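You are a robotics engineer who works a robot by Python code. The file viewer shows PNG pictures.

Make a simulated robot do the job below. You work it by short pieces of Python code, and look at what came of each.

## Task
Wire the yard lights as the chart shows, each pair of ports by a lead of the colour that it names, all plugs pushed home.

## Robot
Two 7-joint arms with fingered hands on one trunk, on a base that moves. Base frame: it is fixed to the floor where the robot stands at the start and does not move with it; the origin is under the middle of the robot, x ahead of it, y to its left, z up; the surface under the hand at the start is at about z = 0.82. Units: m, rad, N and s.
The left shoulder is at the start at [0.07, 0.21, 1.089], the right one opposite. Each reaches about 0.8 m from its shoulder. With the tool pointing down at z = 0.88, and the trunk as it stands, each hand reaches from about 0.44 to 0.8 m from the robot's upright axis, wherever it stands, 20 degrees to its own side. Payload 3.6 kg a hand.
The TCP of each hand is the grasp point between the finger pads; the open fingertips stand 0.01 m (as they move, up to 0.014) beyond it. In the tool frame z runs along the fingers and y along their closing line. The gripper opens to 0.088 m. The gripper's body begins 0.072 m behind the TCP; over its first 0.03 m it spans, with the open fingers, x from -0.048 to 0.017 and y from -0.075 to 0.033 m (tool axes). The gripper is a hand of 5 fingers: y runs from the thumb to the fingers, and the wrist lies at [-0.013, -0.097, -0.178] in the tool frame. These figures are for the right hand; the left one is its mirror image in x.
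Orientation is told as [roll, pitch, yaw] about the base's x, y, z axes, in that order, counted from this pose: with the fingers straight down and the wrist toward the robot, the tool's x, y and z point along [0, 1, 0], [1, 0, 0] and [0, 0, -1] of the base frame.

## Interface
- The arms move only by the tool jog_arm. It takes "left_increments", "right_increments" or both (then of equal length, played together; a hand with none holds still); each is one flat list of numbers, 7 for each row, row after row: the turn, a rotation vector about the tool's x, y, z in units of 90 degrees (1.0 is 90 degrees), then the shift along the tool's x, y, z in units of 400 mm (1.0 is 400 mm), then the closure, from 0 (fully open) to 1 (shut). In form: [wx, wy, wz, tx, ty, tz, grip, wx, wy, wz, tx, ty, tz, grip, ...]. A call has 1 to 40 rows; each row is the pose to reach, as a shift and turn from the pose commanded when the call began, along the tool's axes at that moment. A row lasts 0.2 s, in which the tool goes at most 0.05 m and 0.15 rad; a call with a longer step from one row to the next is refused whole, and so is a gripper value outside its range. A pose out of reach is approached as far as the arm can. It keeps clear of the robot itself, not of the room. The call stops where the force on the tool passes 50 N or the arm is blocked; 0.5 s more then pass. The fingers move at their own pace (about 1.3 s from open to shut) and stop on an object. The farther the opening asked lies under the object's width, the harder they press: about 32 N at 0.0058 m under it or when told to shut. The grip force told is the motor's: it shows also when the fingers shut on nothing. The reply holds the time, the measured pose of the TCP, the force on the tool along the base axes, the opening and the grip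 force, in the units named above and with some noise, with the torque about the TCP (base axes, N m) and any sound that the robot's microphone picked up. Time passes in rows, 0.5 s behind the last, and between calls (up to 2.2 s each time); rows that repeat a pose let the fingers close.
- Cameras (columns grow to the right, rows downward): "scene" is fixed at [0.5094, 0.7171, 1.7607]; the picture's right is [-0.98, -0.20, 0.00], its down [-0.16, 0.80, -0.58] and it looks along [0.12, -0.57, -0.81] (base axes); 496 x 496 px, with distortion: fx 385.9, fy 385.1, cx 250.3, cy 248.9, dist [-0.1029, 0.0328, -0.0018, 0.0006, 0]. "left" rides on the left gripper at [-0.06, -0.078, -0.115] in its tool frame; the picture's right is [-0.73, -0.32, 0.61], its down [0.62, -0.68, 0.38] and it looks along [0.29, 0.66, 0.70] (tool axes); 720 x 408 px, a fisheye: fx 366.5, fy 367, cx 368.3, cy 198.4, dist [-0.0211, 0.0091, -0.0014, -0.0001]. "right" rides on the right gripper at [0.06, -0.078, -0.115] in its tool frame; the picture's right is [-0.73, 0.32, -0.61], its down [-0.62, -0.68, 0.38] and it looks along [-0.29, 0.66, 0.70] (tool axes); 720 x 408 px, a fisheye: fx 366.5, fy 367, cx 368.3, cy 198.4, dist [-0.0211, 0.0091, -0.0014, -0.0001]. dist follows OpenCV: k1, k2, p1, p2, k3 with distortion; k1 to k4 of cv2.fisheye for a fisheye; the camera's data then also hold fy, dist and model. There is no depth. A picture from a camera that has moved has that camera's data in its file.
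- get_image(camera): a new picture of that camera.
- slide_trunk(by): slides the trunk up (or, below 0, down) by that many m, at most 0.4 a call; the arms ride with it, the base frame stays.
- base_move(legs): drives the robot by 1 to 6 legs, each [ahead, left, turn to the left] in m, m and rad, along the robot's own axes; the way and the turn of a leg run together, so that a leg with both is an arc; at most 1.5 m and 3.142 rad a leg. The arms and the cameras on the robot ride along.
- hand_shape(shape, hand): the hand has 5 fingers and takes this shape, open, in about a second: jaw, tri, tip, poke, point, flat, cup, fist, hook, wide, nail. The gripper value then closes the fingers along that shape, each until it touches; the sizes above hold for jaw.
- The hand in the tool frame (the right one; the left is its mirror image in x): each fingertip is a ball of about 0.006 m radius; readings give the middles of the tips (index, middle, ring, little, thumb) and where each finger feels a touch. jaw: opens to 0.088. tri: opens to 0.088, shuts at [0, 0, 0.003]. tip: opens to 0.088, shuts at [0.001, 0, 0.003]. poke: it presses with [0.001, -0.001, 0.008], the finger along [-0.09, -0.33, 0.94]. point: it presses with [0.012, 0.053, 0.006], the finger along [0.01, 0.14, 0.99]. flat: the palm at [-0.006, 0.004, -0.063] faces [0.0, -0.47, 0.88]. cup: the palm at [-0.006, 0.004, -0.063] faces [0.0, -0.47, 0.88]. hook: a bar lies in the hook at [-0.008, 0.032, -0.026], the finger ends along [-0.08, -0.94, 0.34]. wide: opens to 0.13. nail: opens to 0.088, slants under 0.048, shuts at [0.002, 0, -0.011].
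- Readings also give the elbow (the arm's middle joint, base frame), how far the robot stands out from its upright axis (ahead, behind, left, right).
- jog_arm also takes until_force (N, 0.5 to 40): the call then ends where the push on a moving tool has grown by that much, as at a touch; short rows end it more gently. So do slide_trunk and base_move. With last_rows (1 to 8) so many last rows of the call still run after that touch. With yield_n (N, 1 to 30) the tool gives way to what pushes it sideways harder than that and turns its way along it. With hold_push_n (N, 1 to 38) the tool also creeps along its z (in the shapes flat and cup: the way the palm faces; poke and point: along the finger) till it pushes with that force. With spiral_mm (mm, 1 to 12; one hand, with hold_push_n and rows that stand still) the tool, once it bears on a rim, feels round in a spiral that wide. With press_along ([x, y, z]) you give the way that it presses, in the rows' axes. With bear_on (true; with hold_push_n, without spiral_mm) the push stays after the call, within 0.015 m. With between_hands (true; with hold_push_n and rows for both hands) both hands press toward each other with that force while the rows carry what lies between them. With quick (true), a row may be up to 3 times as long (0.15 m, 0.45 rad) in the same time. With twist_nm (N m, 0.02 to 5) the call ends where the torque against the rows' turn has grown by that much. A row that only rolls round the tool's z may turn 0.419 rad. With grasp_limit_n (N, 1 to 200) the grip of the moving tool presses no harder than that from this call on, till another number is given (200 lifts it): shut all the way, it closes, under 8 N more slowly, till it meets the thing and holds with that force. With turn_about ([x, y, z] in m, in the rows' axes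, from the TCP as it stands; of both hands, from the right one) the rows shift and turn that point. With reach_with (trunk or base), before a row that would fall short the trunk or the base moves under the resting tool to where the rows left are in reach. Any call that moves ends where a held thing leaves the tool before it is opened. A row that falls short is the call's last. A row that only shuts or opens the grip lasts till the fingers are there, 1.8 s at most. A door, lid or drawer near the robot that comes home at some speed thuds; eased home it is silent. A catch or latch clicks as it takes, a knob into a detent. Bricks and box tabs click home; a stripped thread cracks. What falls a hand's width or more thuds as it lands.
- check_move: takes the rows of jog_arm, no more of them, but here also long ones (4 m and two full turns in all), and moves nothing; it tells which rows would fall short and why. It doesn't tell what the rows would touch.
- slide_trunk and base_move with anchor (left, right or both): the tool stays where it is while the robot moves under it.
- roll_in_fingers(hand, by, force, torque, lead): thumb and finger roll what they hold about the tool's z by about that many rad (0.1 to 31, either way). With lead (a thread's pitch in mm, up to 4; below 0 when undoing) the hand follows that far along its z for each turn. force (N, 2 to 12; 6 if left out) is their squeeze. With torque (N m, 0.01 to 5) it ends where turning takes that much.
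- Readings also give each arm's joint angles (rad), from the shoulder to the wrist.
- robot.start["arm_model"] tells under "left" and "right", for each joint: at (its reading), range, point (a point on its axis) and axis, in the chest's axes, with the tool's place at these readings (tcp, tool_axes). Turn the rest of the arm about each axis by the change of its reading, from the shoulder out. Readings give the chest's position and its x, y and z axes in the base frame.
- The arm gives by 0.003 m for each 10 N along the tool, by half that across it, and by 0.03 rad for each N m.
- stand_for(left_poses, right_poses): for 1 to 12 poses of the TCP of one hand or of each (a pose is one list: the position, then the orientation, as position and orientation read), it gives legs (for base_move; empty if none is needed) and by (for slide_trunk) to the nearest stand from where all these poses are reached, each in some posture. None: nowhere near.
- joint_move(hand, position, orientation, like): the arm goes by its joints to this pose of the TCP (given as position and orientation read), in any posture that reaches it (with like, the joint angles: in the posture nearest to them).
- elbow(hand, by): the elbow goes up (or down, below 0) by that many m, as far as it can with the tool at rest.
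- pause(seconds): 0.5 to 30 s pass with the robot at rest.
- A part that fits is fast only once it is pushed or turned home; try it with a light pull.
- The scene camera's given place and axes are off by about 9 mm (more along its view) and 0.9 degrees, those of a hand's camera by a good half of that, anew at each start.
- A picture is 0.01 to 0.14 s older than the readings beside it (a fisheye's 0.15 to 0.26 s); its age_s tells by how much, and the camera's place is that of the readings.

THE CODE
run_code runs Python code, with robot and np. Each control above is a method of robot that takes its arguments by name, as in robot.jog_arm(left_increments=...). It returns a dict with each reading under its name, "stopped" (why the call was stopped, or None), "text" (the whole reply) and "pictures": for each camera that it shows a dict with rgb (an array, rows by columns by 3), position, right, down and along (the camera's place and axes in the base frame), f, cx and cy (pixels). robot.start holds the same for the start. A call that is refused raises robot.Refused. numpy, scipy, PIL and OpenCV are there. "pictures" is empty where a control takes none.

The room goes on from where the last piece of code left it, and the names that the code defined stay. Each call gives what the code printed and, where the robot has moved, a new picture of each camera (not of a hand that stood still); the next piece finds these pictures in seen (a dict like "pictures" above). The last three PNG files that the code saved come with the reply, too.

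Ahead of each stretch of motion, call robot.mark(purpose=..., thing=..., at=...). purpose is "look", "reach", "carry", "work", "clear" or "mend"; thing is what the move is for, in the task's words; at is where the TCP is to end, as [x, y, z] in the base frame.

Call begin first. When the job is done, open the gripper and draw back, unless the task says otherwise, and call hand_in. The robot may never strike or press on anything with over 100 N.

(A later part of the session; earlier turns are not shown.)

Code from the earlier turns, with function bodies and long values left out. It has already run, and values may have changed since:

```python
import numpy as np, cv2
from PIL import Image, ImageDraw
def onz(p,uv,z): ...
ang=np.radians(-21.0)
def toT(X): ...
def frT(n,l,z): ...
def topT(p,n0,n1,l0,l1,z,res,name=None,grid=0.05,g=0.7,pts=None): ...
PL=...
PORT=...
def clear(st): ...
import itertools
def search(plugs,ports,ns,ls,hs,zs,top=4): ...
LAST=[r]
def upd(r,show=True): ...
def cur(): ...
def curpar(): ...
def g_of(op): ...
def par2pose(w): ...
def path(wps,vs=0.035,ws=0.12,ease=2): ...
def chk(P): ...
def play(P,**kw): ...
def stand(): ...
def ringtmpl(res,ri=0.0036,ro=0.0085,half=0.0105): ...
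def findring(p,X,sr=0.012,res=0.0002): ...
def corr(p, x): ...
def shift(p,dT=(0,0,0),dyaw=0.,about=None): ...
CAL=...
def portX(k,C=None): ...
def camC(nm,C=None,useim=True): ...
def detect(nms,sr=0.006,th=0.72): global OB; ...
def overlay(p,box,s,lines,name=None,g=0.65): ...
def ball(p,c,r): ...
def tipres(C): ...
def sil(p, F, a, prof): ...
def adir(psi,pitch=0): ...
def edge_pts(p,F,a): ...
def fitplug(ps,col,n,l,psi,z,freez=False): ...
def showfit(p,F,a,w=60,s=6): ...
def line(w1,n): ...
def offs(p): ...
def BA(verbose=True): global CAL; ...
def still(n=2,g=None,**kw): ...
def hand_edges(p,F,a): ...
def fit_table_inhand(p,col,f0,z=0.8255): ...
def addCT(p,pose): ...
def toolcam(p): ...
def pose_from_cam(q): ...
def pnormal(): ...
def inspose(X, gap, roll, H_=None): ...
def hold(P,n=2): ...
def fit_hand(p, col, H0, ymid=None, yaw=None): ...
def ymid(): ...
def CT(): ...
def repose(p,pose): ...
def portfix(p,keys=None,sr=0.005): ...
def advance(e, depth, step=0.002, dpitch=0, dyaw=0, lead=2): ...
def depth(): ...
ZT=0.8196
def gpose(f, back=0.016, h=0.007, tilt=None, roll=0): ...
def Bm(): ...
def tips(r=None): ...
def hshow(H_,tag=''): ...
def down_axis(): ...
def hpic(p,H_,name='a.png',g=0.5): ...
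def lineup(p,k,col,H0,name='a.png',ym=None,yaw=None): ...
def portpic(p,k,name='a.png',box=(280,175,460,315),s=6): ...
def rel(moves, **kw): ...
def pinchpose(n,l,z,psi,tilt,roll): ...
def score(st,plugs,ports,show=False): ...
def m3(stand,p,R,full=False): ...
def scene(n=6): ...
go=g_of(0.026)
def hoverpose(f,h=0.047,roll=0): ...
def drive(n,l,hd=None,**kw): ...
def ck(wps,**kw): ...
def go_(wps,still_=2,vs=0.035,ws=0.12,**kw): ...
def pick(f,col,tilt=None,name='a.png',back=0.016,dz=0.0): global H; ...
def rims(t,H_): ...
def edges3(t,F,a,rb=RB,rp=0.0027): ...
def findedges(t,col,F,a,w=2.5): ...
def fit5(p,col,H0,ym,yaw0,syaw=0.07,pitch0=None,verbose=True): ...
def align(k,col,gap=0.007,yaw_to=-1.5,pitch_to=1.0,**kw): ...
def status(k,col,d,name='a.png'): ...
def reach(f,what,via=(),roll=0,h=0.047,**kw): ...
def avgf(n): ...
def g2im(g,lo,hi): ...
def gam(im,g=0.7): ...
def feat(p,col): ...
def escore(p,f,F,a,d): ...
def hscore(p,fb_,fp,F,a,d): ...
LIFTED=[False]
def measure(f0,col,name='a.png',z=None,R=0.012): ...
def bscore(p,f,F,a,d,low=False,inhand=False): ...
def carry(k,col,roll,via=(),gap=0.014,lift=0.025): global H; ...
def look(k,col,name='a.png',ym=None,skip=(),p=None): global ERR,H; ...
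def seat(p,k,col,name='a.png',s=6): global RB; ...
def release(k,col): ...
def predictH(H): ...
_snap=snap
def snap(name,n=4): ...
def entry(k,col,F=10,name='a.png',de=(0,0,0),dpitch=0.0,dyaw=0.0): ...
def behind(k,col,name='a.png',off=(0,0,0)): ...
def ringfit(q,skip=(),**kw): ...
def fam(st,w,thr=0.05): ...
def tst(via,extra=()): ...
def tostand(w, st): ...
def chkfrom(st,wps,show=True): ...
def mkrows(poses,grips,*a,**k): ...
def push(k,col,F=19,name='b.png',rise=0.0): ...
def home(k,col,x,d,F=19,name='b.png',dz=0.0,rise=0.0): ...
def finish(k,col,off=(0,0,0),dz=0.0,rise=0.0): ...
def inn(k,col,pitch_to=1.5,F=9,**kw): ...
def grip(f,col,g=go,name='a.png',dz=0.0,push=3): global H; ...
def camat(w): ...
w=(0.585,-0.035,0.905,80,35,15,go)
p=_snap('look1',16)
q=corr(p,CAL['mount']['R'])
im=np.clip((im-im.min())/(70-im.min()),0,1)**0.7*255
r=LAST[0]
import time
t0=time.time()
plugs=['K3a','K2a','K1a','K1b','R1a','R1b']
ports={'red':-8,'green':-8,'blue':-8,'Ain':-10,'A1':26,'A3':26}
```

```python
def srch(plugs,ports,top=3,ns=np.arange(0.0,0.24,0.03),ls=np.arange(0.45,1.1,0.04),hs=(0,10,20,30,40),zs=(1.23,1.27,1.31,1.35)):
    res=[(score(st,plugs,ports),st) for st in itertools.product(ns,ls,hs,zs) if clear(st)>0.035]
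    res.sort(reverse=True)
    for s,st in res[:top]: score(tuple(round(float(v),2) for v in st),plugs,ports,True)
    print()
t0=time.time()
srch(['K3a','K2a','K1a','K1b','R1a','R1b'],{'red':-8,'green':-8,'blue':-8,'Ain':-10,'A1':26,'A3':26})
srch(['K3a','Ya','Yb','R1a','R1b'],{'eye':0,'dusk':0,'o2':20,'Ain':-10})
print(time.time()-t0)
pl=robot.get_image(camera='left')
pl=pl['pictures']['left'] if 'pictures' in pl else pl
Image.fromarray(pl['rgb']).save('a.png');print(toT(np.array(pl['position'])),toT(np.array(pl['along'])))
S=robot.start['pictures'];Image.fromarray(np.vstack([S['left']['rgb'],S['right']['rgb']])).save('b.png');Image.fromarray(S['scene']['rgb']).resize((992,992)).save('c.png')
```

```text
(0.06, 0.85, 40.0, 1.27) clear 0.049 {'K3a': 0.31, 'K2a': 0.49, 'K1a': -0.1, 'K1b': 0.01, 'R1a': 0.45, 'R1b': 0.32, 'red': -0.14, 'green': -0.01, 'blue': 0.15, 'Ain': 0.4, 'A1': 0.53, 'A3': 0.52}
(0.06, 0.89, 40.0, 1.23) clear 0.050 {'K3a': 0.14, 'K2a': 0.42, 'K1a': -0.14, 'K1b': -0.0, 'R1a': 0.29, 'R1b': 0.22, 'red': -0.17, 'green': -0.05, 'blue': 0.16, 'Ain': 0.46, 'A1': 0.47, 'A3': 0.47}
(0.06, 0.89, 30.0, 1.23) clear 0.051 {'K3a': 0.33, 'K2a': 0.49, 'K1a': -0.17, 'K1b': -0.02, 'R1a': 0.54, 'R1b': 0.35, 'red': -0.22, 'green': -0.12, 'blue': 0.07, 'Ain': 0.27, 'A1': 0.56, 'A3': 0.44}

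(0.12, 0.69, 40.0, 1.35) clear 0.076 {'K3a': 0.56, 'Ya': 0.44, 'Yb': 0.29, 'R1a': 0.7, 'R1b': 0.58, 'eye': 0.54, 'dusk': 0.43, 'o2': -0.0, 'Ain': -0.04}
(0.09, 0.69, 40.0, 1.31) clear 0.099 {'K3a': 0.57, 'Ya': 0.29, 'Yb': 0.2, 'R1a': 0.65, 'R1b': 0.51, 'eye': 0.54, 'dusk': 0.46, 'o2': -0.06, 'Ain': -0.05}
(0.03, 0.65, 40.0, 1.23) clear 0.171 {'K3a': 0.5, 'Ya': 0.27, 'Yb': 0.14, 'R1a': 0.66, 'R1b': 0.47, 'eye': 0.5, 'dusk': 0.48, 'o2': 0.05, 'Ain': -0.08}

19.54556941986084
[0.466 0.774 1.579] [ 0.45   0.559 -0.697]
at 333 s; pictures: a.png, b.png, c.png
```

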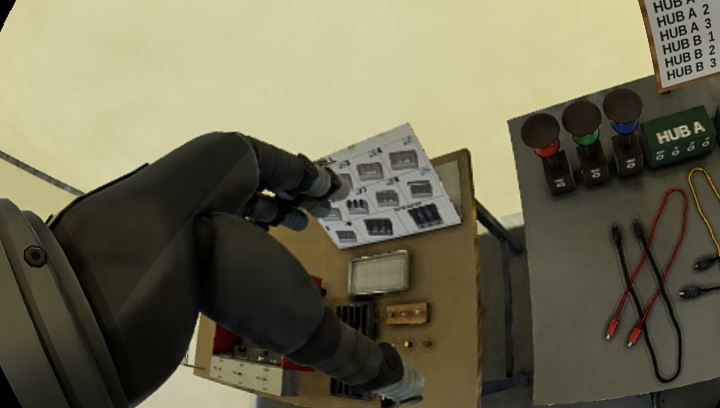

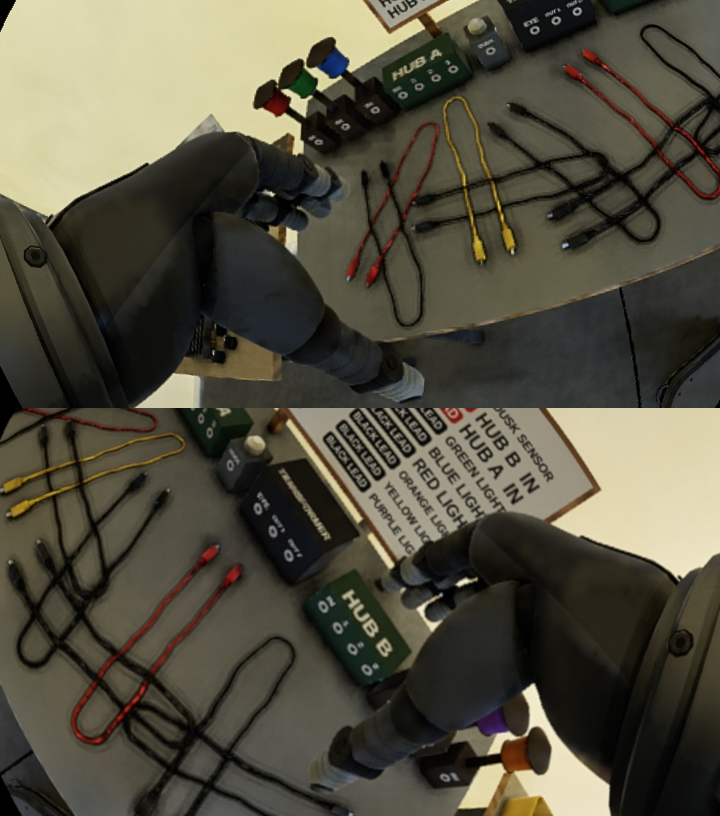

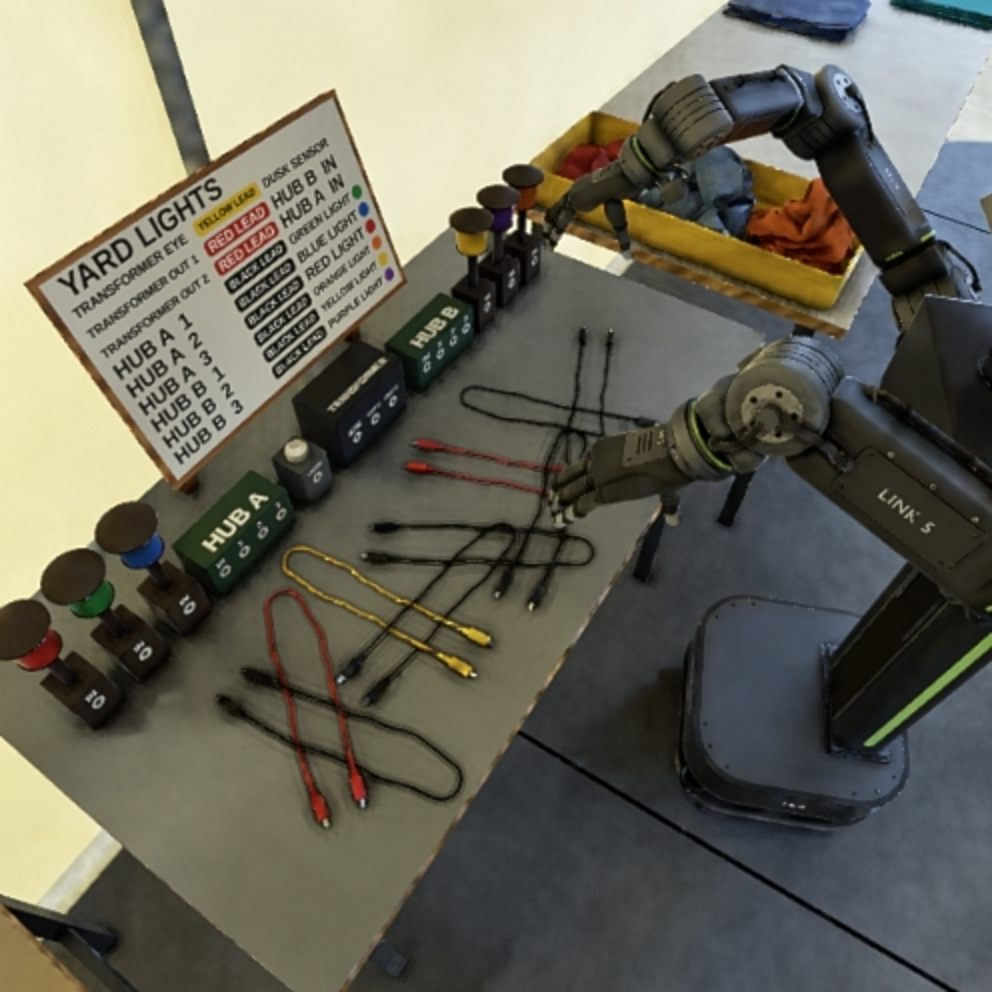

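```python
ZS=np.arange(1.23,1.46,0.03)
def tab(b,plugs,ports):
    o={}
    for k in plugs: o[k]=[min(m3(b+(z,),*pinchpose(PL[k][0]-0.009,PL[k][1],zz,PL[k][2],31,0)) for zz in (0.827,0.865)) for z in ZS]
    for k,ro in ports.items(): o[k]=[min(m3(b+(z,),*pinchpose(n,PORT[k]-0.003,0.866,-4,27,ro)) for n in (0.765,0.80)) for z in ZS]
    return o
plugs=['K3a','K2a','K1a','K1b','R1a','R1b'];ports={'red':-8,'green':-8,'blue':-8,'Ain':-10,'A1':26,'A3':26}
res=[]
for b in itertools.product(np.arange(0.03,0.22,0.03),np.arange(0.77,1.1,0.04),(10,20,30,40,50)):
    if clear(b+(1.3,))<0.035: continue
    o=tab(b,plugs,ports);res.append((min(max(v) for v in o.values()),b))
res.sort(reverse=True)
print(ZS.round(2))
for s,b in res[:3]:
    print(np.round(b,2),round(s,2),clear(b+(1.3,)));o=tab(b,plugs,ports)
    for k,v in o.items(): print('   %5s'%k,np.round(v,2))
print(LAST[0]['trunk travel left (down, up)'],LAST[0]['stands out'])
try:
    ql=corr(pl,CAL['mount']['L'])
except Exception as e: print(e);ql=pl
import inspect
print([n for n in ('ray','unproj','hit','onz','bp') if n in globals()])
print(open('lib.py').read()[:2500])
```

```text
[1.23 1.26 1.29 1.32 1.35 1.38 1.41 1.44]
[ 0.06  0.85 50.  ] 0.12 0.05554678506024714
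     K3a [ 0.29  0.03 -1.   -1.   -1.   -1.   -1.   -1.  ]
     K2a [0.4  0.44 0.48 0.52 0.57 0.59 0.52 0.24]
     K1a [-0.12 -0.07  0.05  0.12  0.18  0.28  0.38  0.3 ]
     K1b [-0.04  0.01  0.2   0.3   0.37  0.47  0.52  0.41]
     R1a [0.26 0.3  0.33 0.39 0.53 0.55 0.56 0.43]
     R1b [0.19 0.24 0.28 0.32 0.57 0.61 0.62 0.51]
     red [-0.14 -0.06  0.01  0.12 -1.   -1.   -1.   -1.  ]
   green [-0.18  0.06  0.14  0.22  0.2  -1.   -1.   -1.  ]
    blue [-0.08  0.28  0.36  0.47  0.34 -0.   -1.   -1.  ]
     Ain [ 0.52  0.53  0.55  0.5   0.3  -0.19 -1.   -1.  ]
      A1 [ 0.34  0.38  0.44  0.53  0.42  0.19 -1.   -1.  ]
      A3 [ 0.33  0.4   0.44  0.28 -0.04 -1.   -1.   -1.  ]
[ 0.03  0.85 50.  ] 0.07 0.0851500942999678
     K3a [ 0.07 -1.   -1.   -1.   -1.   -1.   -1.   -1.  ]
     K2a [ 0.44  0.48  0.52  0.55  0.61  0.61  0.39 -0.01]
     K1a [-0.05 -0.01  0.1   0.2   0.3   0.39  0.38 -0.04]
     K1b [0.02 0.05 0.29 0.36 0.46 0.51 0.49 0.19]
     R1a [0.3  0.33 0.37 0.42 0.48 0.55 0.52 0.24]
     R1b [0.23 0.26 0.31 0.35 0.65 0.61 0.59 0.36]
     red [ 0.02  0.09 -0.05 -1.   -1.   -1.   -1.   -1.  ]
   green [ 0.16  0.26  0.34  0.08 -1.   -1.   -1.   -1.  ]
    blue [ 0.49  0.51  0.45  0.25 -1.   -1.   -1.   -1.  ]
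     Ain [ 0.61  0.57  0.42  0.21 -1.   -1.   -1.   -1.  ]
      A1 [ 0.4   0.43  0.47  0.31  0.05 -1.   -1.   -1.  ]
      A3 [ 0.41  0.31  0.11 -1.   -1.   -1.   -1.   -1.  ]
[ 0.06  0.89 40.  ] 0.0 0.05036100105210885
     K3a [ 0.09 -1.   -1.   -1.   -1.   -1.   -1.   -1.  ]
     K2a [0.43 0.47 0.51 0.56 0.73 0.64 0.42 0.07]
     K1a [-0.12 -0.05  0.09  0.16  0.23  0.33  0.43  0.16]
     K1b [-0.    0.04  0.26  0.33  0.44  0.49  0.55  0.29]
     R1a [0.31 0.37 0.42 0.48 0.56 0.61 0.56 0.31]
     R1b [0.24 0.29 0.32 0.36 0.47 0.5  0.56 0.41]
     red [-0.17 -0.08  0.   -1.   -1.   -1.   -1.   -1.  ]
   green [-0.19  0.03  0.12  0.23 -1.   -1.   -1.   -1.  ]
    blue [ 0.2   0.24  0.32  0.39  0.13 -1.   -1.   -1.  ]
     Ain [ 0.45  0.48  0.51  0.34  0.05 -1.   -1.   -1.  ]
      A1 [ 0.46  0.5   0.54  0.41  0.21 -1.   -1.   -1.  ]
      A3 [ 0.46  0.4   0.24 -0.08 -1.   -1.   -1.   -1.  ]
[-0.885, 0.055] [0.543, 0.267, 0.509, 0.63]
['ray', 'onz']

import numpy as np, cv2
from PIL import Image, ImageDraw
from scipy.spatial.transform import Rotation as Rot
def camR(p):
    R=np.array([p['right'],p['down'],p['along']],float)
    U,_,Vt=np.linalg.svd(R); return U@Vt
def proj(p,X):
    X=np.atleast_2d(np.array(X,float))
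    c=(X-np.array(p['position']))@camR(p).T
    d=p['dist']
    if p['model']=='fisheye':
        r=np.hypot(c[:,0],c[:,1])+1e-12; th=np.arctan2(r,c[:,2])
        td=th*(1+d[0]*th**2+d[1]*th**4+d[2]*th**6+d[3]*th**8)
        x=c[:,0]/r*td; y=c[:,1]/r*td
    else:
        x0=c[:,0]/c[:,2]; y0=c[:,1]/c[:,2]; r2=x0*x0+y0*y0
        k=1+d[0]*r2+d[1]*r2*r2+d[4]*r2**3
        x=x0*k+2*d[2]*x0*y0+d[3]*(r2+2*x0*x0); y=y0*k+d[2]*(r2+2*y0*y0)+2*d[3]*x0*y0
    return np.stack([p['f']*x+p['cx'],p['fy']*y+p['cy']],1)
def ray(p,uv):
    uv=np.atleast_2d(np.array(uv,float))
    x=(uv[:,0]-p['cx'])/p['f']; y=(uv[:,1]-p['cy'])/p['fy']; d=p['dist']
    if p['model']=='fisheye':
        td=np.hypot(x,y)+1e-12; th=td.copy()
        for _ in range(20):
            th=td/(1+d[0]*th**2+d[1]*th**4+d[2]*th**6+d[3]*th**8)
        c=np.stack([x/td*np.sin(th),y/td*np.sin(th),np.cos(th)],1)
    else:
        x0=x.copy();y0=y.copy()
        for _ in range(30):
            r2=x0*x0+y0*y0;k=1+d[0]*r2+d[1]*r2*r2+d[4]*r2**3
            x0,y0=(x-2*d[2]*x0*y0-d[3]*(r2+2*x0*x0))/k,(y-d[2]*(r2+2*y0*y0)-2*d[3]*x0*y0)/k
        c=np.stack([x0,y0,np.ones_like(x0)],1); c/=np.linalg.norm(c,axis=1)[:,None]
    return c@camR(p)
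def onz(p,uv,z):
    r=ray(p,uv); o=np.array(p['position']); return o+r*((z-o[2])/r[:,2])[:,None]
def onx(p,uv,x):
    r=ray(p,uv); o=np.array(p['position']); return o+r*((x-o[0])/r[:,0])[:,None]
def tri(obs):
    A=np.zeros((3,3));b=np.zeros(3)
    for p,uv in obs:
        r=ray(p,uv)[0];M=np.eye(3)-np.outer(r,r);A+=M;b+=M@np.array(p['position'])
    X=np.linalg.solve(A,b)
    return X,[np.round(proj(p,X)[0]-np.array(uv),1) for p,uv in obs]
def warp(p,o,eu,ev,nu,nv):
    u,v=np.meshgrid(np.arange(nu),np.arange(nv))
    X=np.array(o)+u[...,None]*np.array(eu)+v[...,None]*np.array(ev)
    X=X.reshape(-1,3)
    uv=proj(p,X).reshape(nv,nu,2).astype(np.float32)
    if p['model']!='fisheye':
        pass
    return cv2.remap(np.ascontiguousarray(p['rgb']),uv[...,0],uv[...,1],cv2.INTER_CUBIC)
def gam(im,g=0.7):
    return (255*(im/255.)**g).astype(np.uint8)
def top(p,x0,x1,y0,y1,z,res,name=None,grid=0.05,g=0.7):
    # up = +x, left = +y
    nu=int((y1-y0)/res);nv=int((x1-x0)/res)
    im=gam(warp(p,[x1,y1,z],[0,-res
at 333 s; pictures: none, as the robot has not moved
```

```python
print('wall foot',toT(onz(pl,[(256,400)],0.0)[0]),toT(onz(pl,[(500,225)],0.0)[0]),'nb table corners',[toT(x).round(2) for x in onz(pl,[(468,150),(478,400),(195,372)],0.82)])
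ZS=np.arange(1.23,1.41,0.03)
plugs=['K3a','K2a','K1a','K1b','R1a','R1b'];ports={'red':-25,'green':-22,'blue':-8,'Ain':-10,'A1':26,'A2':26}
res=[]
for b in itertools.product(np.arange(0.03,0.2,0.02),np.arange(0.73,1.0,0.04),(20,30,40,50,60)):
    if clear(b+(1.3,))<0.04: continue
    o=tab(b,plugs,ports);res.append((min(max(v) for v in o.values()),b))
res.sort(reverse=True)
print(ZS.round(2))
for s,b in res[:4]:
    print(np.round(b,2),round(s,2),clear(b+(1.3,)));o=tab(b,plugs,ports)
    for k,v in o.items(): print('   %5s'%k,np.round(v,2))
```

```text
wall foot [0.164 2.941 0.   ] [1.127 1.232 0.   ] nb table corners [array([1.01, 1.06, 0.82]), array([0.4 , 1.06, 0.82]), array([0.36, 2.29, 0.82])]
[1.23 1.26 1.29 1.32 1.35 1.38]
[ 0.05  0.81 60.  ] 0.12 0.0774393131875724
     K3a [ 0.32  0.1  -1.   -1.   -1.   -1.  ]
     K2a [0.4  0.44 0.45 0.47 0.49 0.52]
     K1a [-0.06 -0.02  0.06  0.12  0.18  0.28]
     K1b [-0.05  0.    0.2   0.27  0.36  0.45]
     R1a [0.23 0.28 0.29 0.35 0.65 0.67]
     R1b [0.24 0.26 0.25 0.31 0.47 0.54]
     red [ 0.01  0.12 -1.   -1.   -1.   -1.  ]
   green [ 0.17  0.36  0.34  0.04 -1.   -1.  ]
    blue [0.52 0.54 0.55 0.54 0.35 0.03]
     Ain [ 0.63  0.64  0.64  0.52  0.32 -0.07]
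      A1 [0.24 0.29 0.36 0.44 0.44 0.22]
      A2 [ 0.24  0.32  0.39  0.46  0.3  -0.04]
[ 0.03  0.81 60.  ] 0.1 0.09721328071704824
     K3a [ 0.21 -1.   -1.   -1.   -1.   -1.  ]
     K2a [0.41 0.45 0.49 0.51 0.54 0.57]
     K1a [-0.02  0.02  0.1   0.16  0.26  0.35]
     K1b [-0.02  0.04  0.26  0.33  0.43  0.49]
     R1a [0.25 0.27 0.33 0.36 0.66 0.63]
     R1b [0.21 0.23 0.28 0.31 0.55 0.6 ]
     red [ 0.1 -1.  -1.  -1.  -1.  -1. ]
   green [ 0.45  0.34  0.09 -1.   -1.   -1.  ]
    blue [ 0.59  0.59  0.54  0.37  0.11 -1.  ]
     Ain [ 0.69  0.65  0.52  0.34  0.04 -1.  ]
      A1 [ 0.29  0.32  0.41  0.43  0.24 -1.  ]
      A2 [ 0.28  0.35  0.42  0.29  0.   -1.  ]
[ 0.07  0.81 60.  ] 0.07 0.05771895704104378
     K3a [ 0.31  0.24 -1.   -1.   -1.   -1.  ]
     K2a [0.21 0.25 0.3  0.35 0.41 0.47]
     K1a [-0.11 -0.06  0.02  0.06  0.14  0.2 ]
     K1b [-0.09 -0.01  0.15  0.22  0.3   0.4 ]
     R1a [0.23 0.24 0.3  0.32 0.57 0.62]
     R1b [0.21 0.26 0.25 0.29 0.38 0.45]
     red [-0.1  -0.05  0.07 -1.   -1.   -1.  ]
   green [-0.36  0.1   0.15  0.31 -0.11 -1.  ]
    blue [0.47 0.47 0.48 0.51 0.52 0.3 ]
     Ain [0.59 0.57 0.58 0.6  0.49 0.26]
      A1 [0.2  0.27 0.33 0.4  0.49 0.42]
      A2 [0.27 0.29 0.36 0.43 0.47 0.27]
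[ 0.09  0.85 60.  ] 0.01 0.05090179337460969
     K3a [ 0.01 -1.   -1.   -1.   -1.   -1.  ]
     K2a [0.06 0.11 0.21 0.27 0.37 0.47]
     K1a [-0.16 -0.06  0.05  0.09  0.17  0.21]
     K1b [-0.06  0.09  0.16  0.26  0.33  0.42]
     R1a [0.2  0.18 0.23 0.26 0.48 0.57]
     R1b [0.28 0.18 0.29 0.31 0.35 0.42]
     red [-0.48 -0.12 -0.03  0.05 -1.   -1.  ]
   green [-0.35  0.06  0.12  0.21  0.35 -0.01]
    blue [0.48 0.48 0.49 0.49 0.51 0.48]
     Ain [0.6  0.58 0.58 0.59 0.59 0.4 ]
      A1 [0.23 0.26 0.32 0.4  0.54 0.43]
      A2 [0.35 0.29 0.36 0.43 0.46 0.25]
at 333 s; pictures: none, as the robot has not moved
```

```python
def mport(st,k,ro,tl=28): return min(m3(st,*pinchpose(n,PORT[k]-0.003,0.866,-4,tl,ro)) for n in (0.765,0.803))
st=(0.06,0.85,50,1.32)
for ro in (-20,-12,-5,0,5): print(ro,[round(float(mport(st,'red',ro,tl)),2) for tl in (24,28,32)],m3(st,*pinchpose(0.765,0.825,0.866,-4,28,ro),True)[1].round(2),m3(st,*pinchpose(0.803,0.825,0.866,-4,28,ro),True)[1].round(2))
res=[]
for st in itertools.product(np.arange(0.04,0.13,0.01),np.arange(0.83,1.03,0.02),(35,40,45,50,55),(1.30,1.32,1.34,1.36)):
    if clear(st)<0.04: continue
    m=min(mport(st,'red',-3),score(st,['K1a','R1b'],{'A3':26}));res.append((m,st))
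res.sort(reverse=True)
for m,st in res[:6]: print(round(m,2),end=' ');score(tuple(round(float(v),2) for v in st),plugs,{'red':-3,'green':-8,'blue':-8,'Ain':-10,'A1':26,'A3':26},True)
```

```text
Traceback (most recent call last):
  File "code149", line 3, in <module>
    for ro in (-20,-12,-5,0,5): print(ro,[round(float(mport(st,'red',ro,tl)),2) for tl in (24,28,32)],m3(st,*pinchpose(0.765,0.825,0.866,-4,28,ro),True)[1].round(2),m3(st,*pinchpose(0.803,0.825,0.866,-4,28,ro),True)[1].round(2))
                                                                                                                                                                     ^^^^^^^^^^^^^^^^^^^^^^^^^^^^^^^^^^^^^^^^^^^^^^^^^^^^^^^^^^^
AttributeError: 'NoneType' object has no attribute 'round'
at 333 s; pictures: none, as the robot has not moved
```

```python
st=(0.06,0.85,50,1.32)
for ro in (-20,-12,-5,0,5): print(ro,[round(float(mport(st,'red',ro,tl)),2) for tl in (24,28,32)],m3(st,*pinchpose(0.765,0.825,0.866,-4,28,ro),True)[1],m3(st,*pinchpose(0.803,0.825,0.866,-4,28,ro),True)[1])
res=[]
for st in itertools.product(np.arange(0.04,0.15,0.01),np.arange(0.83,1.07,0.02),(35,40,45,50,55),(1.30,1.32,1.34,1.36)):
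    if clear(st)<0.04: continue
    m=min(mport(st,'red',-3),score(st,['K1a','R1b'],{'A1':26}));res.append((m,st))
res.sort(reverse=True)
for m,st in res[:8]: print(round(m,2),end=' ');score(tuple(round(float(v),2) for v in st),plugs,{'red':-3,'green':-8,'blue':-8,'Ain':-10,'A1':26,'A3':26},True)
```

```text
-20 [-1.0, -1.0, -1.0] [ 0.71   0.059  1.053  0.644 -1.809 -1.262  2.387] None
-12 [-1.0, -0.11, 0.04] [ 0.585  0.062  0.815  0.851 -1.394 -1.294  2.261] [ 0.972  0.585 -1.85   0.412  0.996 -1.351  2.858]
-5 [0.1, 0.11, 0.13] [ 0.526  0.061  0.769  0.983 -1.197 -1.293  2.19 ] [ 0.74   0.139  1.038  0.671 -1.512 -1.14   2.281]
0 [0.11, 0.1, 0.15] [ 0.501  0.053  0.781  1.061 -1.095 -1.279  2.142] [ 0.787  0.078  1.239  0.785 -1.584 -1.028  2.183]
5 [0.09, 0.11, 0.13] [ 0.453  0.076  0.736  1.129 -0.939 -1.302  2.121] [ 1.059  0.054  1.871  0.875 -2.143 -0.712  2.177]
0.24 (0.08, 0.91, 55.0, 1.36) clear 0.074 {'K3a': -1.0, 'K2a': 0.48, 'K1a': 0.24, 'K1b': 0.42, 'R1a': 0.57, 'R1b': 0.42, 'red': 0.28, 'green': 0.44, 'blue': 0.43, 'Ain': 0.29, 'A1': 0.24, 'A3': -1.0}
0.24 (0.09, 0.95, 55.0, 1.34) clear 0.089 {'K3a': -1.0, 'K2a': 0.41, 'K1a': 0.28, 'K1b': 0.44, 'R1a': 0.31, 'R1b': 0.29, 'red': 0.24, 'green': 0.5, 'blue': 0.58, 'Ain': 0.42, 'A1': 0.24, 'A3': -1.0}
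0.24 (0.08, 0.93, 55.0, 1.34) clear 0.086 {'K3a': -1.0, 'K2a': 0.44, 'K1a': 0.26, 'K1b': 0.41, 'R1a': 0.51, 'R1b': 0.34, 'red': 0.26, 'green': 0.5, 'blue': 0.54, 'Ain': 0.4, 'A1': 0.27, 'A3': -1.0}
0.24 (0.08, 0.91, 50.0, 1.36) clear 0.058 {'K3a': -1.0, 'K2a': 0.51, 'K1a': 0.24, 'K1b': 0.43, 'R1a': 0.51, 'R1b': 0.51, 'red': 0.23, 'green': 0.37, 'blue': 0.39, 'Ain': 0.27, 'A1': 0.28, 'A3': -1.0}
0.24 (0.07, 0.89, 55.0, 1.36) clear 0.072 {'K3a': -1.0, 'K2a': 0.49, 'K1a': 0.24, 'K1b': 0.42, 'R1a': 0.59, 'R1b': 0.48, 'red': 0.3, 'green': 0.34, 'blue': 0.36, 'Ain': 0.23, 'A1': 0.25, 'A3': -1.0}
0.23 (0.09, 0.93, 50.0, 1.36) clear 0.062 {'K3a': -1.0, 'K2a': 0.47, 'K1a': 0.23, 'K1b': 0.45, 'R1a': 0.56, 'R1b': 0.5, 'red': 0.21, 'green': 0.44, 'blue': 0.46, 'Ain': 0.32, 'A1': 0.27, 'A3': -1.0}
0.22 (0.08, 0.95, 55.0, 1.32) clear 0.097 {'K3a': -1.0, 'K2a': 0.39, 'K1a': 0.28, 'K1b': 0.4, 'R1a': 0.17, 'R1b': 0.26, 'red': 0.21, 'green': 0.51, 'blue': 0.62, 'Ain': 0.47, 'A1': 0.28, 'A3': -1.0}
0.22 (0.09, 0.91, 55.0, 1.36) clear 0.066 {'K3a': -1.0, 'K2a': 0.47, 'K1a': 0.23, 'K1b': 0.4, 'R1a': 0.53, 'R1b': 0.41, 'red': 0.2, 'green': 0.47, 'blue': 0.51, 'Ain': 0.39, 'A1': 0.34, 'A3': -1.0}
at 333 s; pictures: none, as the robot has not moved
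```

```python
a_=np.array(stand());b_=np.array([0.065,0.60,44,1.35]);c_=np.array([0.075,0.89,53,1.35])
print([round(clear(tuple(a_+(b_-a_)*u)),3) for u in np.linspace(0,1,6)],[round(clear(tuple(b_+(c_-b_)*u)),3) for u in np.linspace(0,1,11)])
robot.mark(purpose='reach',thing='black lead plug',at=frT(0.70,0.737,0.82).tolist())
drive(0.065,0.60,44)
p=snap('look2',4);q=corr(p,CAL['mount']['R'])
topT(q,0.38,0.82,0.3,0.85,ZT+0.004,0.0005,'a.png',g=0.55)
```

```text
[np.float64(0.202), np.float64(0.183), np.float64(0.179), np.float64(0.184), np.float64(0.182), np.float64(0.172)] [np.float64(0.172), np.float64(0.149), np.float64(0.126), np.float64(0.102), np.float64(0.081), np.float64(0.063), np.float64(0.049), np.float64(0.042), np.float64(0.042), np.float64(0.049), np.float64(0.061)]
t 335.2 stop None T [0.4999, 0.2894, 0.9069] F(n,l,z) [0.6 0.3 0.1] M [-0.06 -0.    0.01] open 0.0266 gf 0.0 q [-0.79  0.34  1.01  1.54  1.5  -1.16 -0.25]
[-0.034  0.275  0.288] [0.2386, 0.5151, 0.399] [ 0.035  0.572 43.861  1.349]
at 335 s; pictures: scene, right, left, a.png
```

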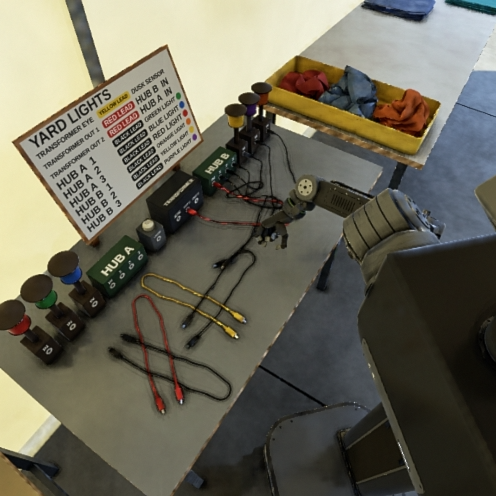

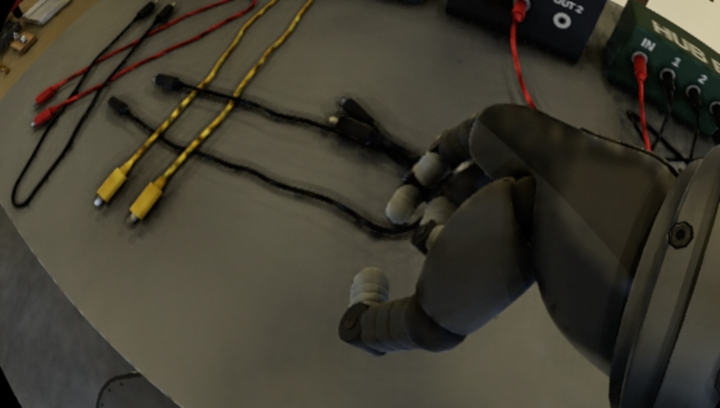

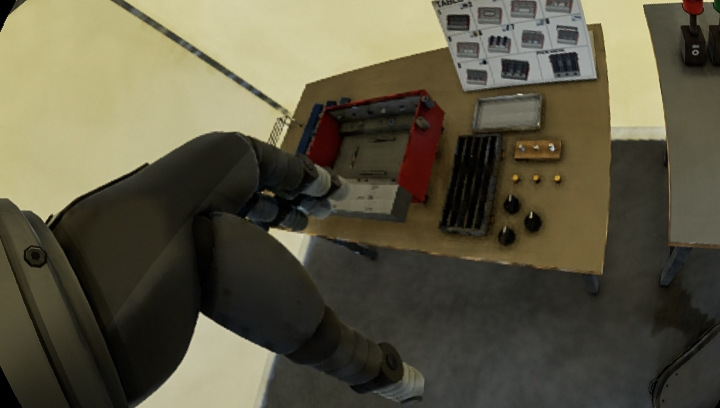

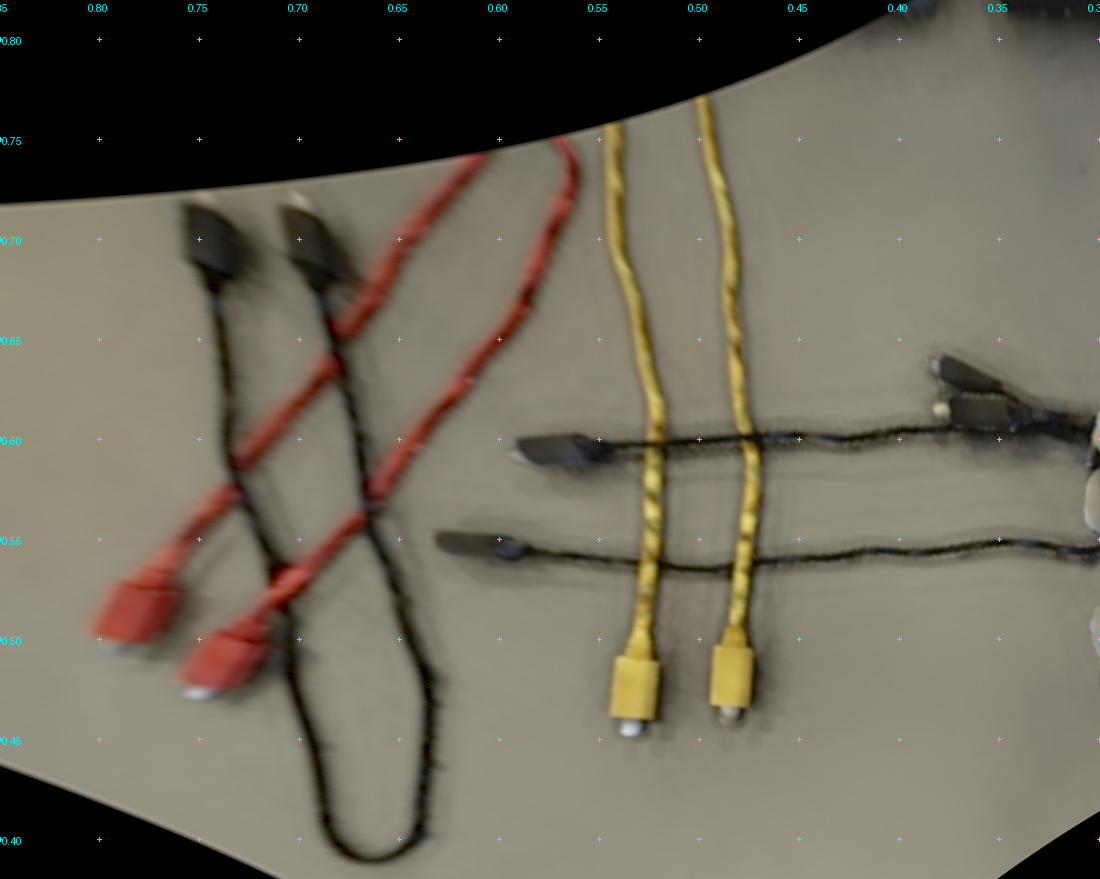

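```python
def drive(n,l,hd=None,**kw):
    x,y,h=LAST[0]['robot x, y, heading'];d=frT(n,l,0)[:2]-np.array([x,y]);t=0.0 if hd is None else float(ang+np.radians(hd)-h)
    hm=h+t/2;s=1/np.sinc(t/2/np.pi)
    leg=[float(s*(d[0]*np.cos(hm)+d[1]*np.sin(hm))),float(s*(-d[0]*np.sin(hm)+d[1]*np.cos(hm))),t]
    r=upd(robot.base_move(legs=[leg],**kw));print(np.round(leg,3),r['robot x, y, heading'],np.round(stand(),3));return r
pl=seen['left'];c=scene(3)
print([toT(x).round(3) for x in onz(pl,[(660,285),(668,287),(590,294)],0.0)])
print([toT(x).round(3) for x in onz(c,[(197,488),(205,480),(187,478)],0.0)])
print('base corner px',[toT(x).round(3) for x in onz(c,[(263,450),(280,418),(350,403)],0.25)])
overlay(c,(150,380,400,496),4,[],'a.png',0.6)
overlay(pl,(560,220,720,408),5,[],'b.png',0.6)
```

```text
[array([0.442, 0.873, 0.   ]), array([0.437, 0.837, 0.   ]), array([0.38 , 1.177, 0.   ])]
[array([0.439, 0.874, 0.   ]), array([0.429, 0.832, 0.   ]), array([0.494, 0.866, 0.   ])]
base corner px [array([0.28 , 0.643, 0.25 ]), array([0.285, 0.514, 0.25 ]), array([0.084, 0.324, 0.25 ])]
at 335 s; pictures: a.png, b.png
```

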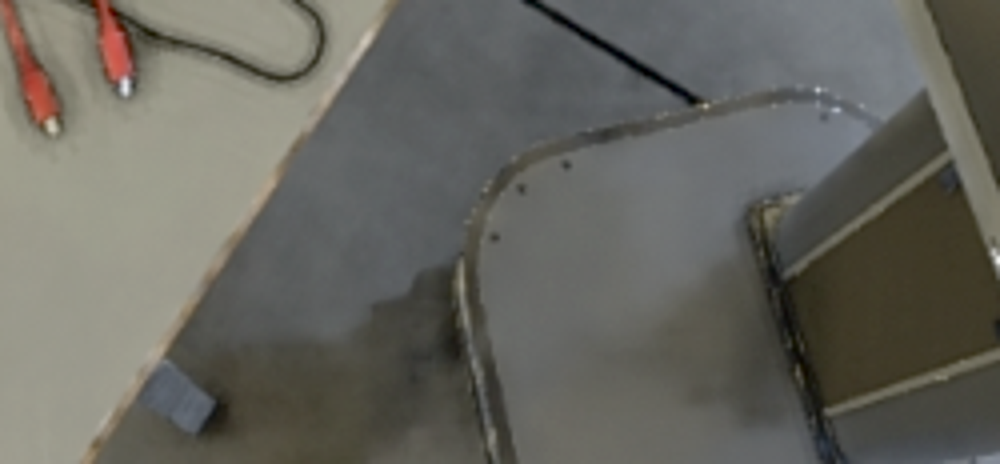

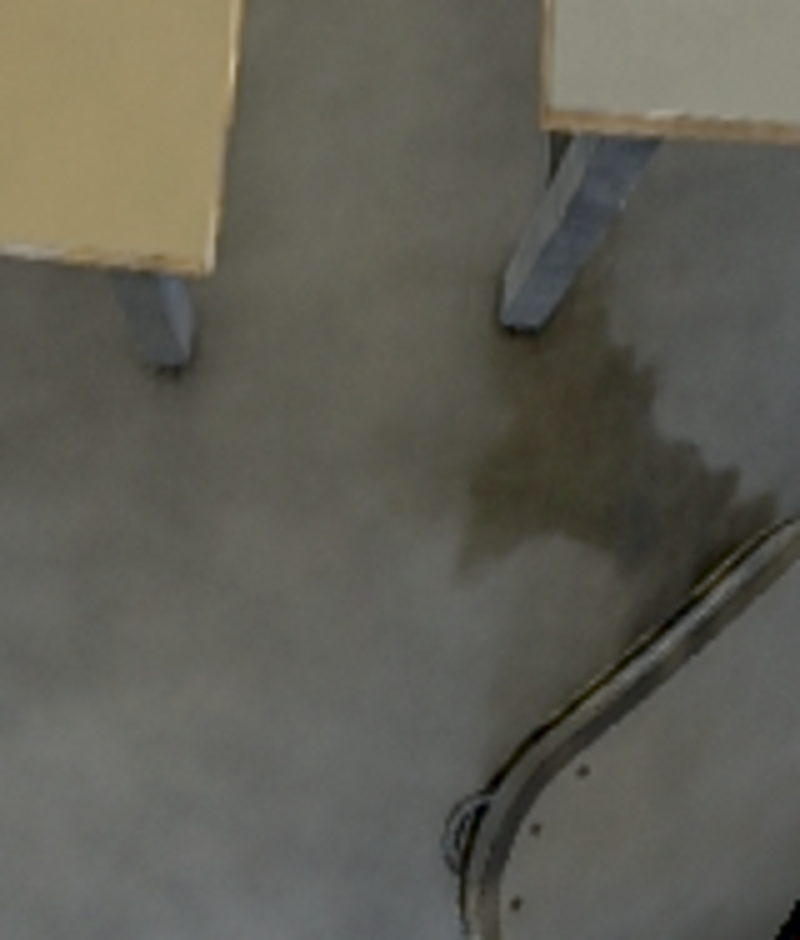

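```python
drive(0.075,0.89,53)
TILT=34
f0=np.array([0.712,0.742,6.])
via=[(0.60,0.70,0.90,55,34,5)]
ok=chkfrom(stand(),via+[hoverpose(f0),gpose(f0),np.r_[gpose(f0)[:6]+[0,0,0.025,0,0,0]],(0.755,0.745,0.858,-4,29,-8),(0.80,0.745,0.856,-4,28,-8)])
```

```text
t 337.9 stop None T [0.5747, 0.6884, 0.9052] F(n,l,z) [ 0.2 -0.2 -0.4] M [-0.02  0.   -0.01] open 0.0266 gf 0.0 q [-0.79  0.34  1.01  1.54  1.5  -1.16 -0.25]
[0.267 0.187 0.16 ] [0.3851, 0.8051, 0.565] [ 0.07   0.892 53.372  1.349]
[ 0.07  0.89 53.37  1.35] 19 every row is in reach
at 338 s; pictures: scene, right, left
```

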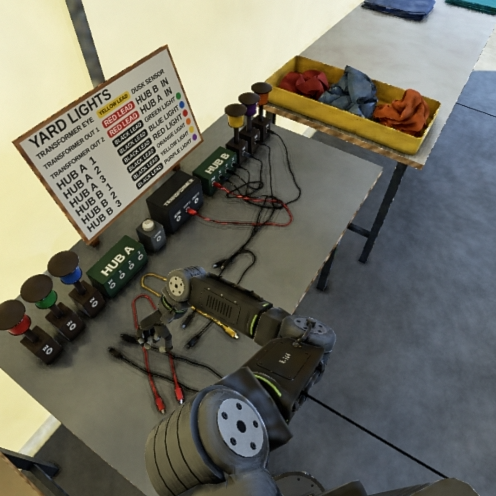

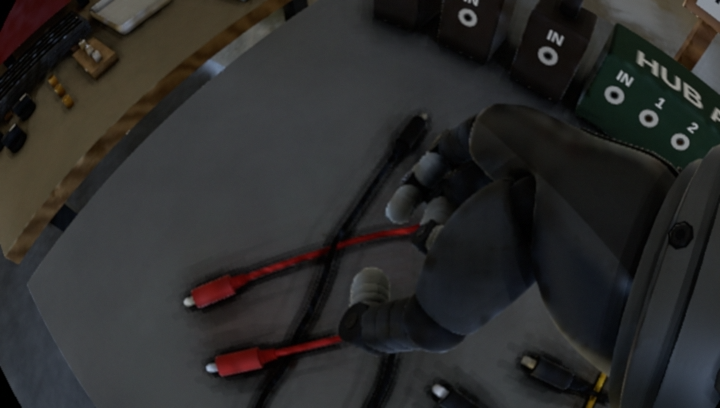

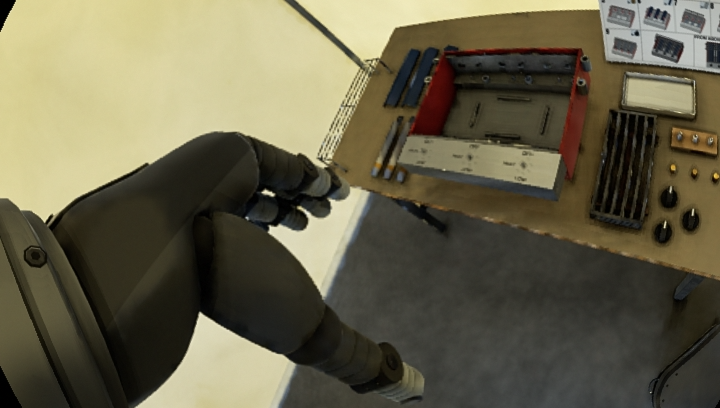

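```python
reach(f0,'black lead plug',via=via)
f=measure(f0,'black')
```

```text
t 342.4 stop None T [0.6653, 0.7442, 0.8553] F(n,l,z) [0.4 0.4 0.4] M [0.01 0.   0.  ] open 0.0266 gf 0.0 q [-0.07 -0.17  0.95  1.68 -0.75 -0.97  1.9 ]
   ["right joints allow a turn about the tool's z of: [2.618, -6.283]"]
plug [0.7078, 0.7338, 0.9232, 0.8262] score 0.60
at 342 s; pictures: scene, right, a.png
```

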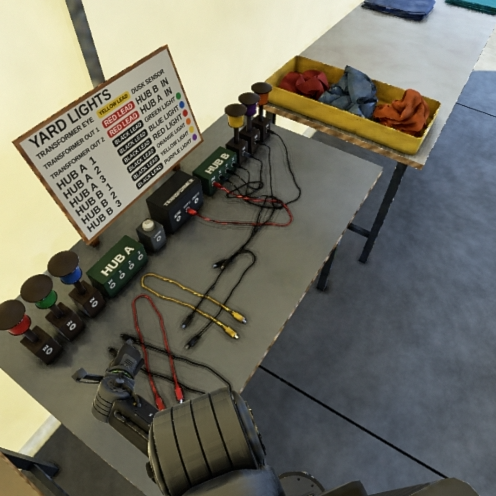

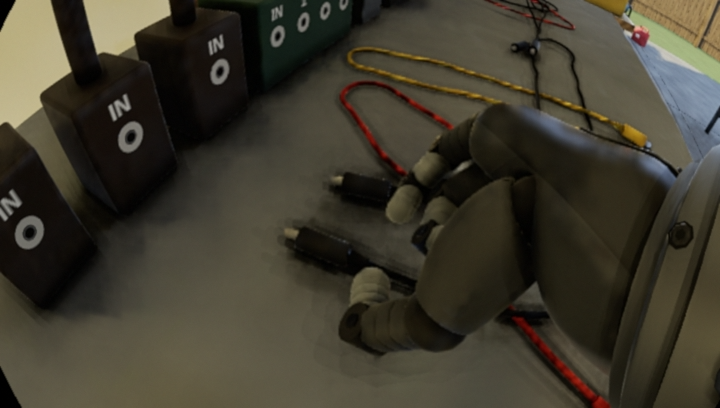

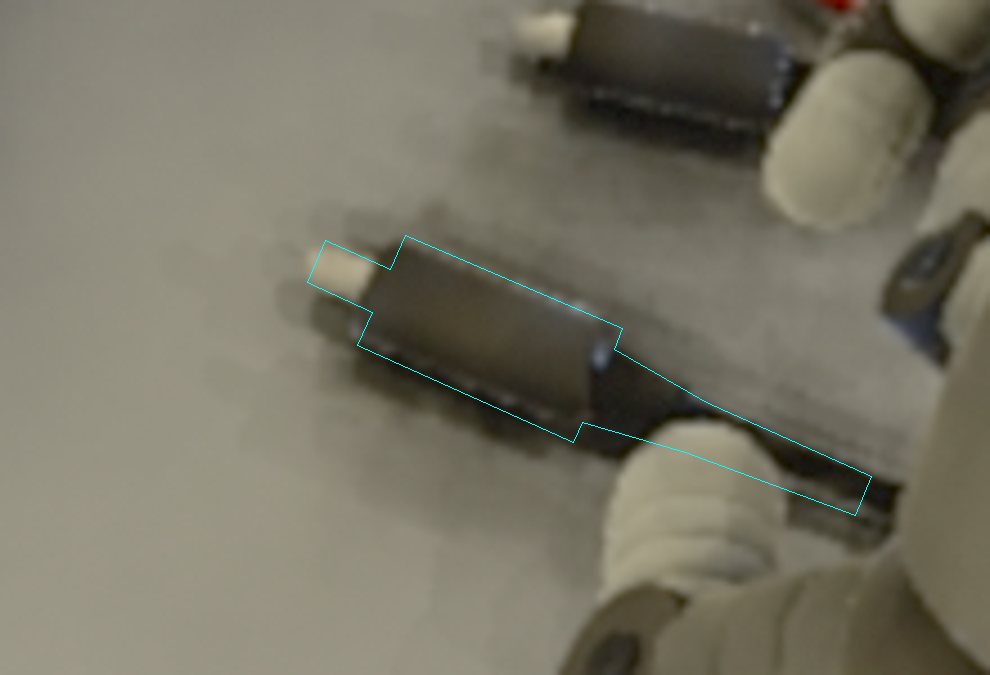

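```python
q,ks,xx=ringfit(corr(snap('last',4),CAL['mount']['R']))
LIM=8
LIFTED[0]=False; H=pick(f,'black',back=0.017)
```

```text
  ringfit shift (n,l,z) mm [-1.3 -0.2  1.1] {'red': 0.96, 'green': 0.97, 'blue': 0.98}
t 343.9 stop None T [0.6936, 0.7304, 0.8205] F(n,l,z) [-0.1  0.7 -0.9] M [ 0.01 -0.02  0.01] open 0.0266 gf 0.1 q [-0.05  0.    0.88  1.42 -0.78 -1.    2.12]
   ["right joints allow a turn about the tool's z of: [2.618, -3.665]"]
t 346.7 stop None T [0.6943, 0.7297, 0.8166] F(n,l,z) [1.3 0.8 2. ] M [ 0.02  0.02 -0.01] open 0.0061 gf 7.6 q [-0.05  0.    0.88  1.4  -0.78 -0.99  2.14]
   ["right joints allow a turn about the tool's z of: [2.618, -3.665]"]
  (fwd,y,up) mm from pinch: idx [0.9 7.3 0.6] thumb [ -0.9 -14.3   0.4] touch [[0.4, 3.5, -0.9], None, None, None, [-0.7, -9.5, 0.1]]
  pinch height 7.4
on table front (fwd,y,up) [18.1 -3.4 -0.8] at tips [ 0.  -2.9 -0.8] pitch -0.0 yaw -1.7 score 0.58
at 347 s; pictures: scene, right, a.png
```

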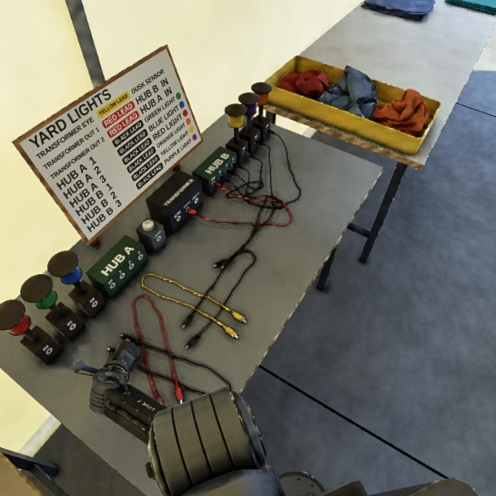

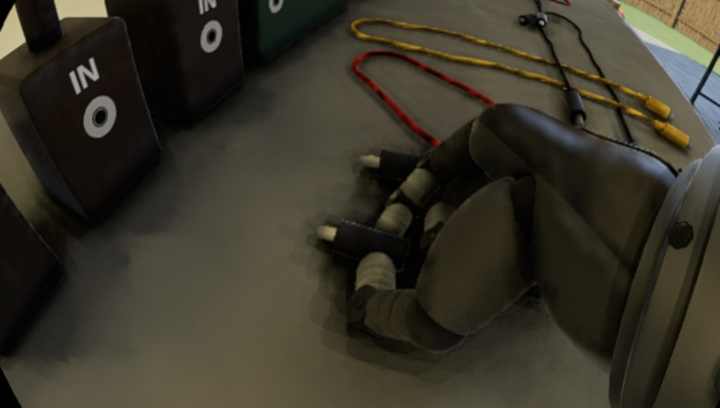

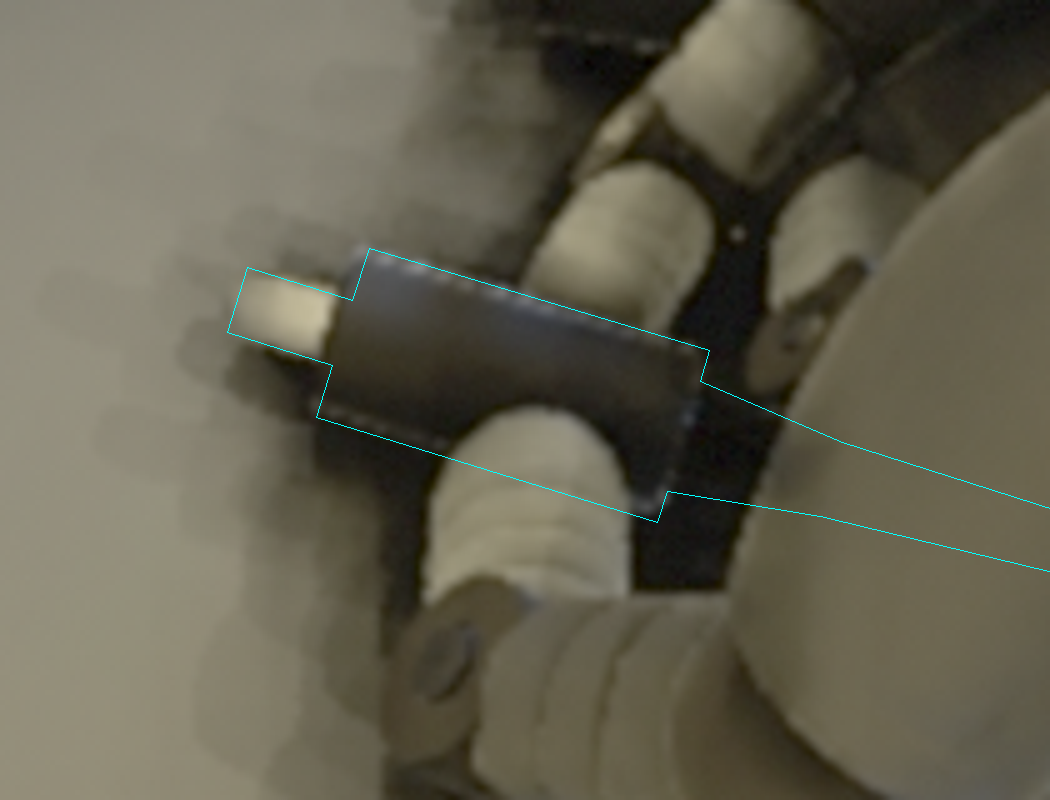

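```python
carry('green','black',-8)
```

```text
t 349.0 stop None T [0.7759, 0.7457, 0.8547] F(n,l,z) [ 0.4 -0.5  0.3] M [-0.    0.01  0.01] open 0.0058 gf 8.3 q [ 0.22  0.21  0.83  1.09 -0.98 -1.16  2.17]
   ["right joints allow a turn about the tool's z of: [2.793, -6.283]"]
  (fwd,y,up) mm from pinch: idx [0.9 7.3 0.6] thumb [  0.3 -12.5  -0.2] touch [[1.7, 3.3, -0.3], None, None, None, [0.6, -9.0, -0.8]]
  fit5 fwd 18.4 y -2.9 up -1.2 pitch 4.2(1.8) yaw -4.4(1.3) dr -0.82 dl -0.06 cost 15 edges 0.90
  ringfit shift (n,l,z) mm [-2.1 -1.5 -1. ] {'red': 0.81, 'green': 0.97, 'blue': 0.98, 'Ain': 0.93}
  port - tip (n,l,z) mm [15.8 -0.8  3.1] axis yaw 1.0 pitch 0.1 hand [-3.5 30.9 -7.8]
at 349 s; pictures: scene, right, a.png
```

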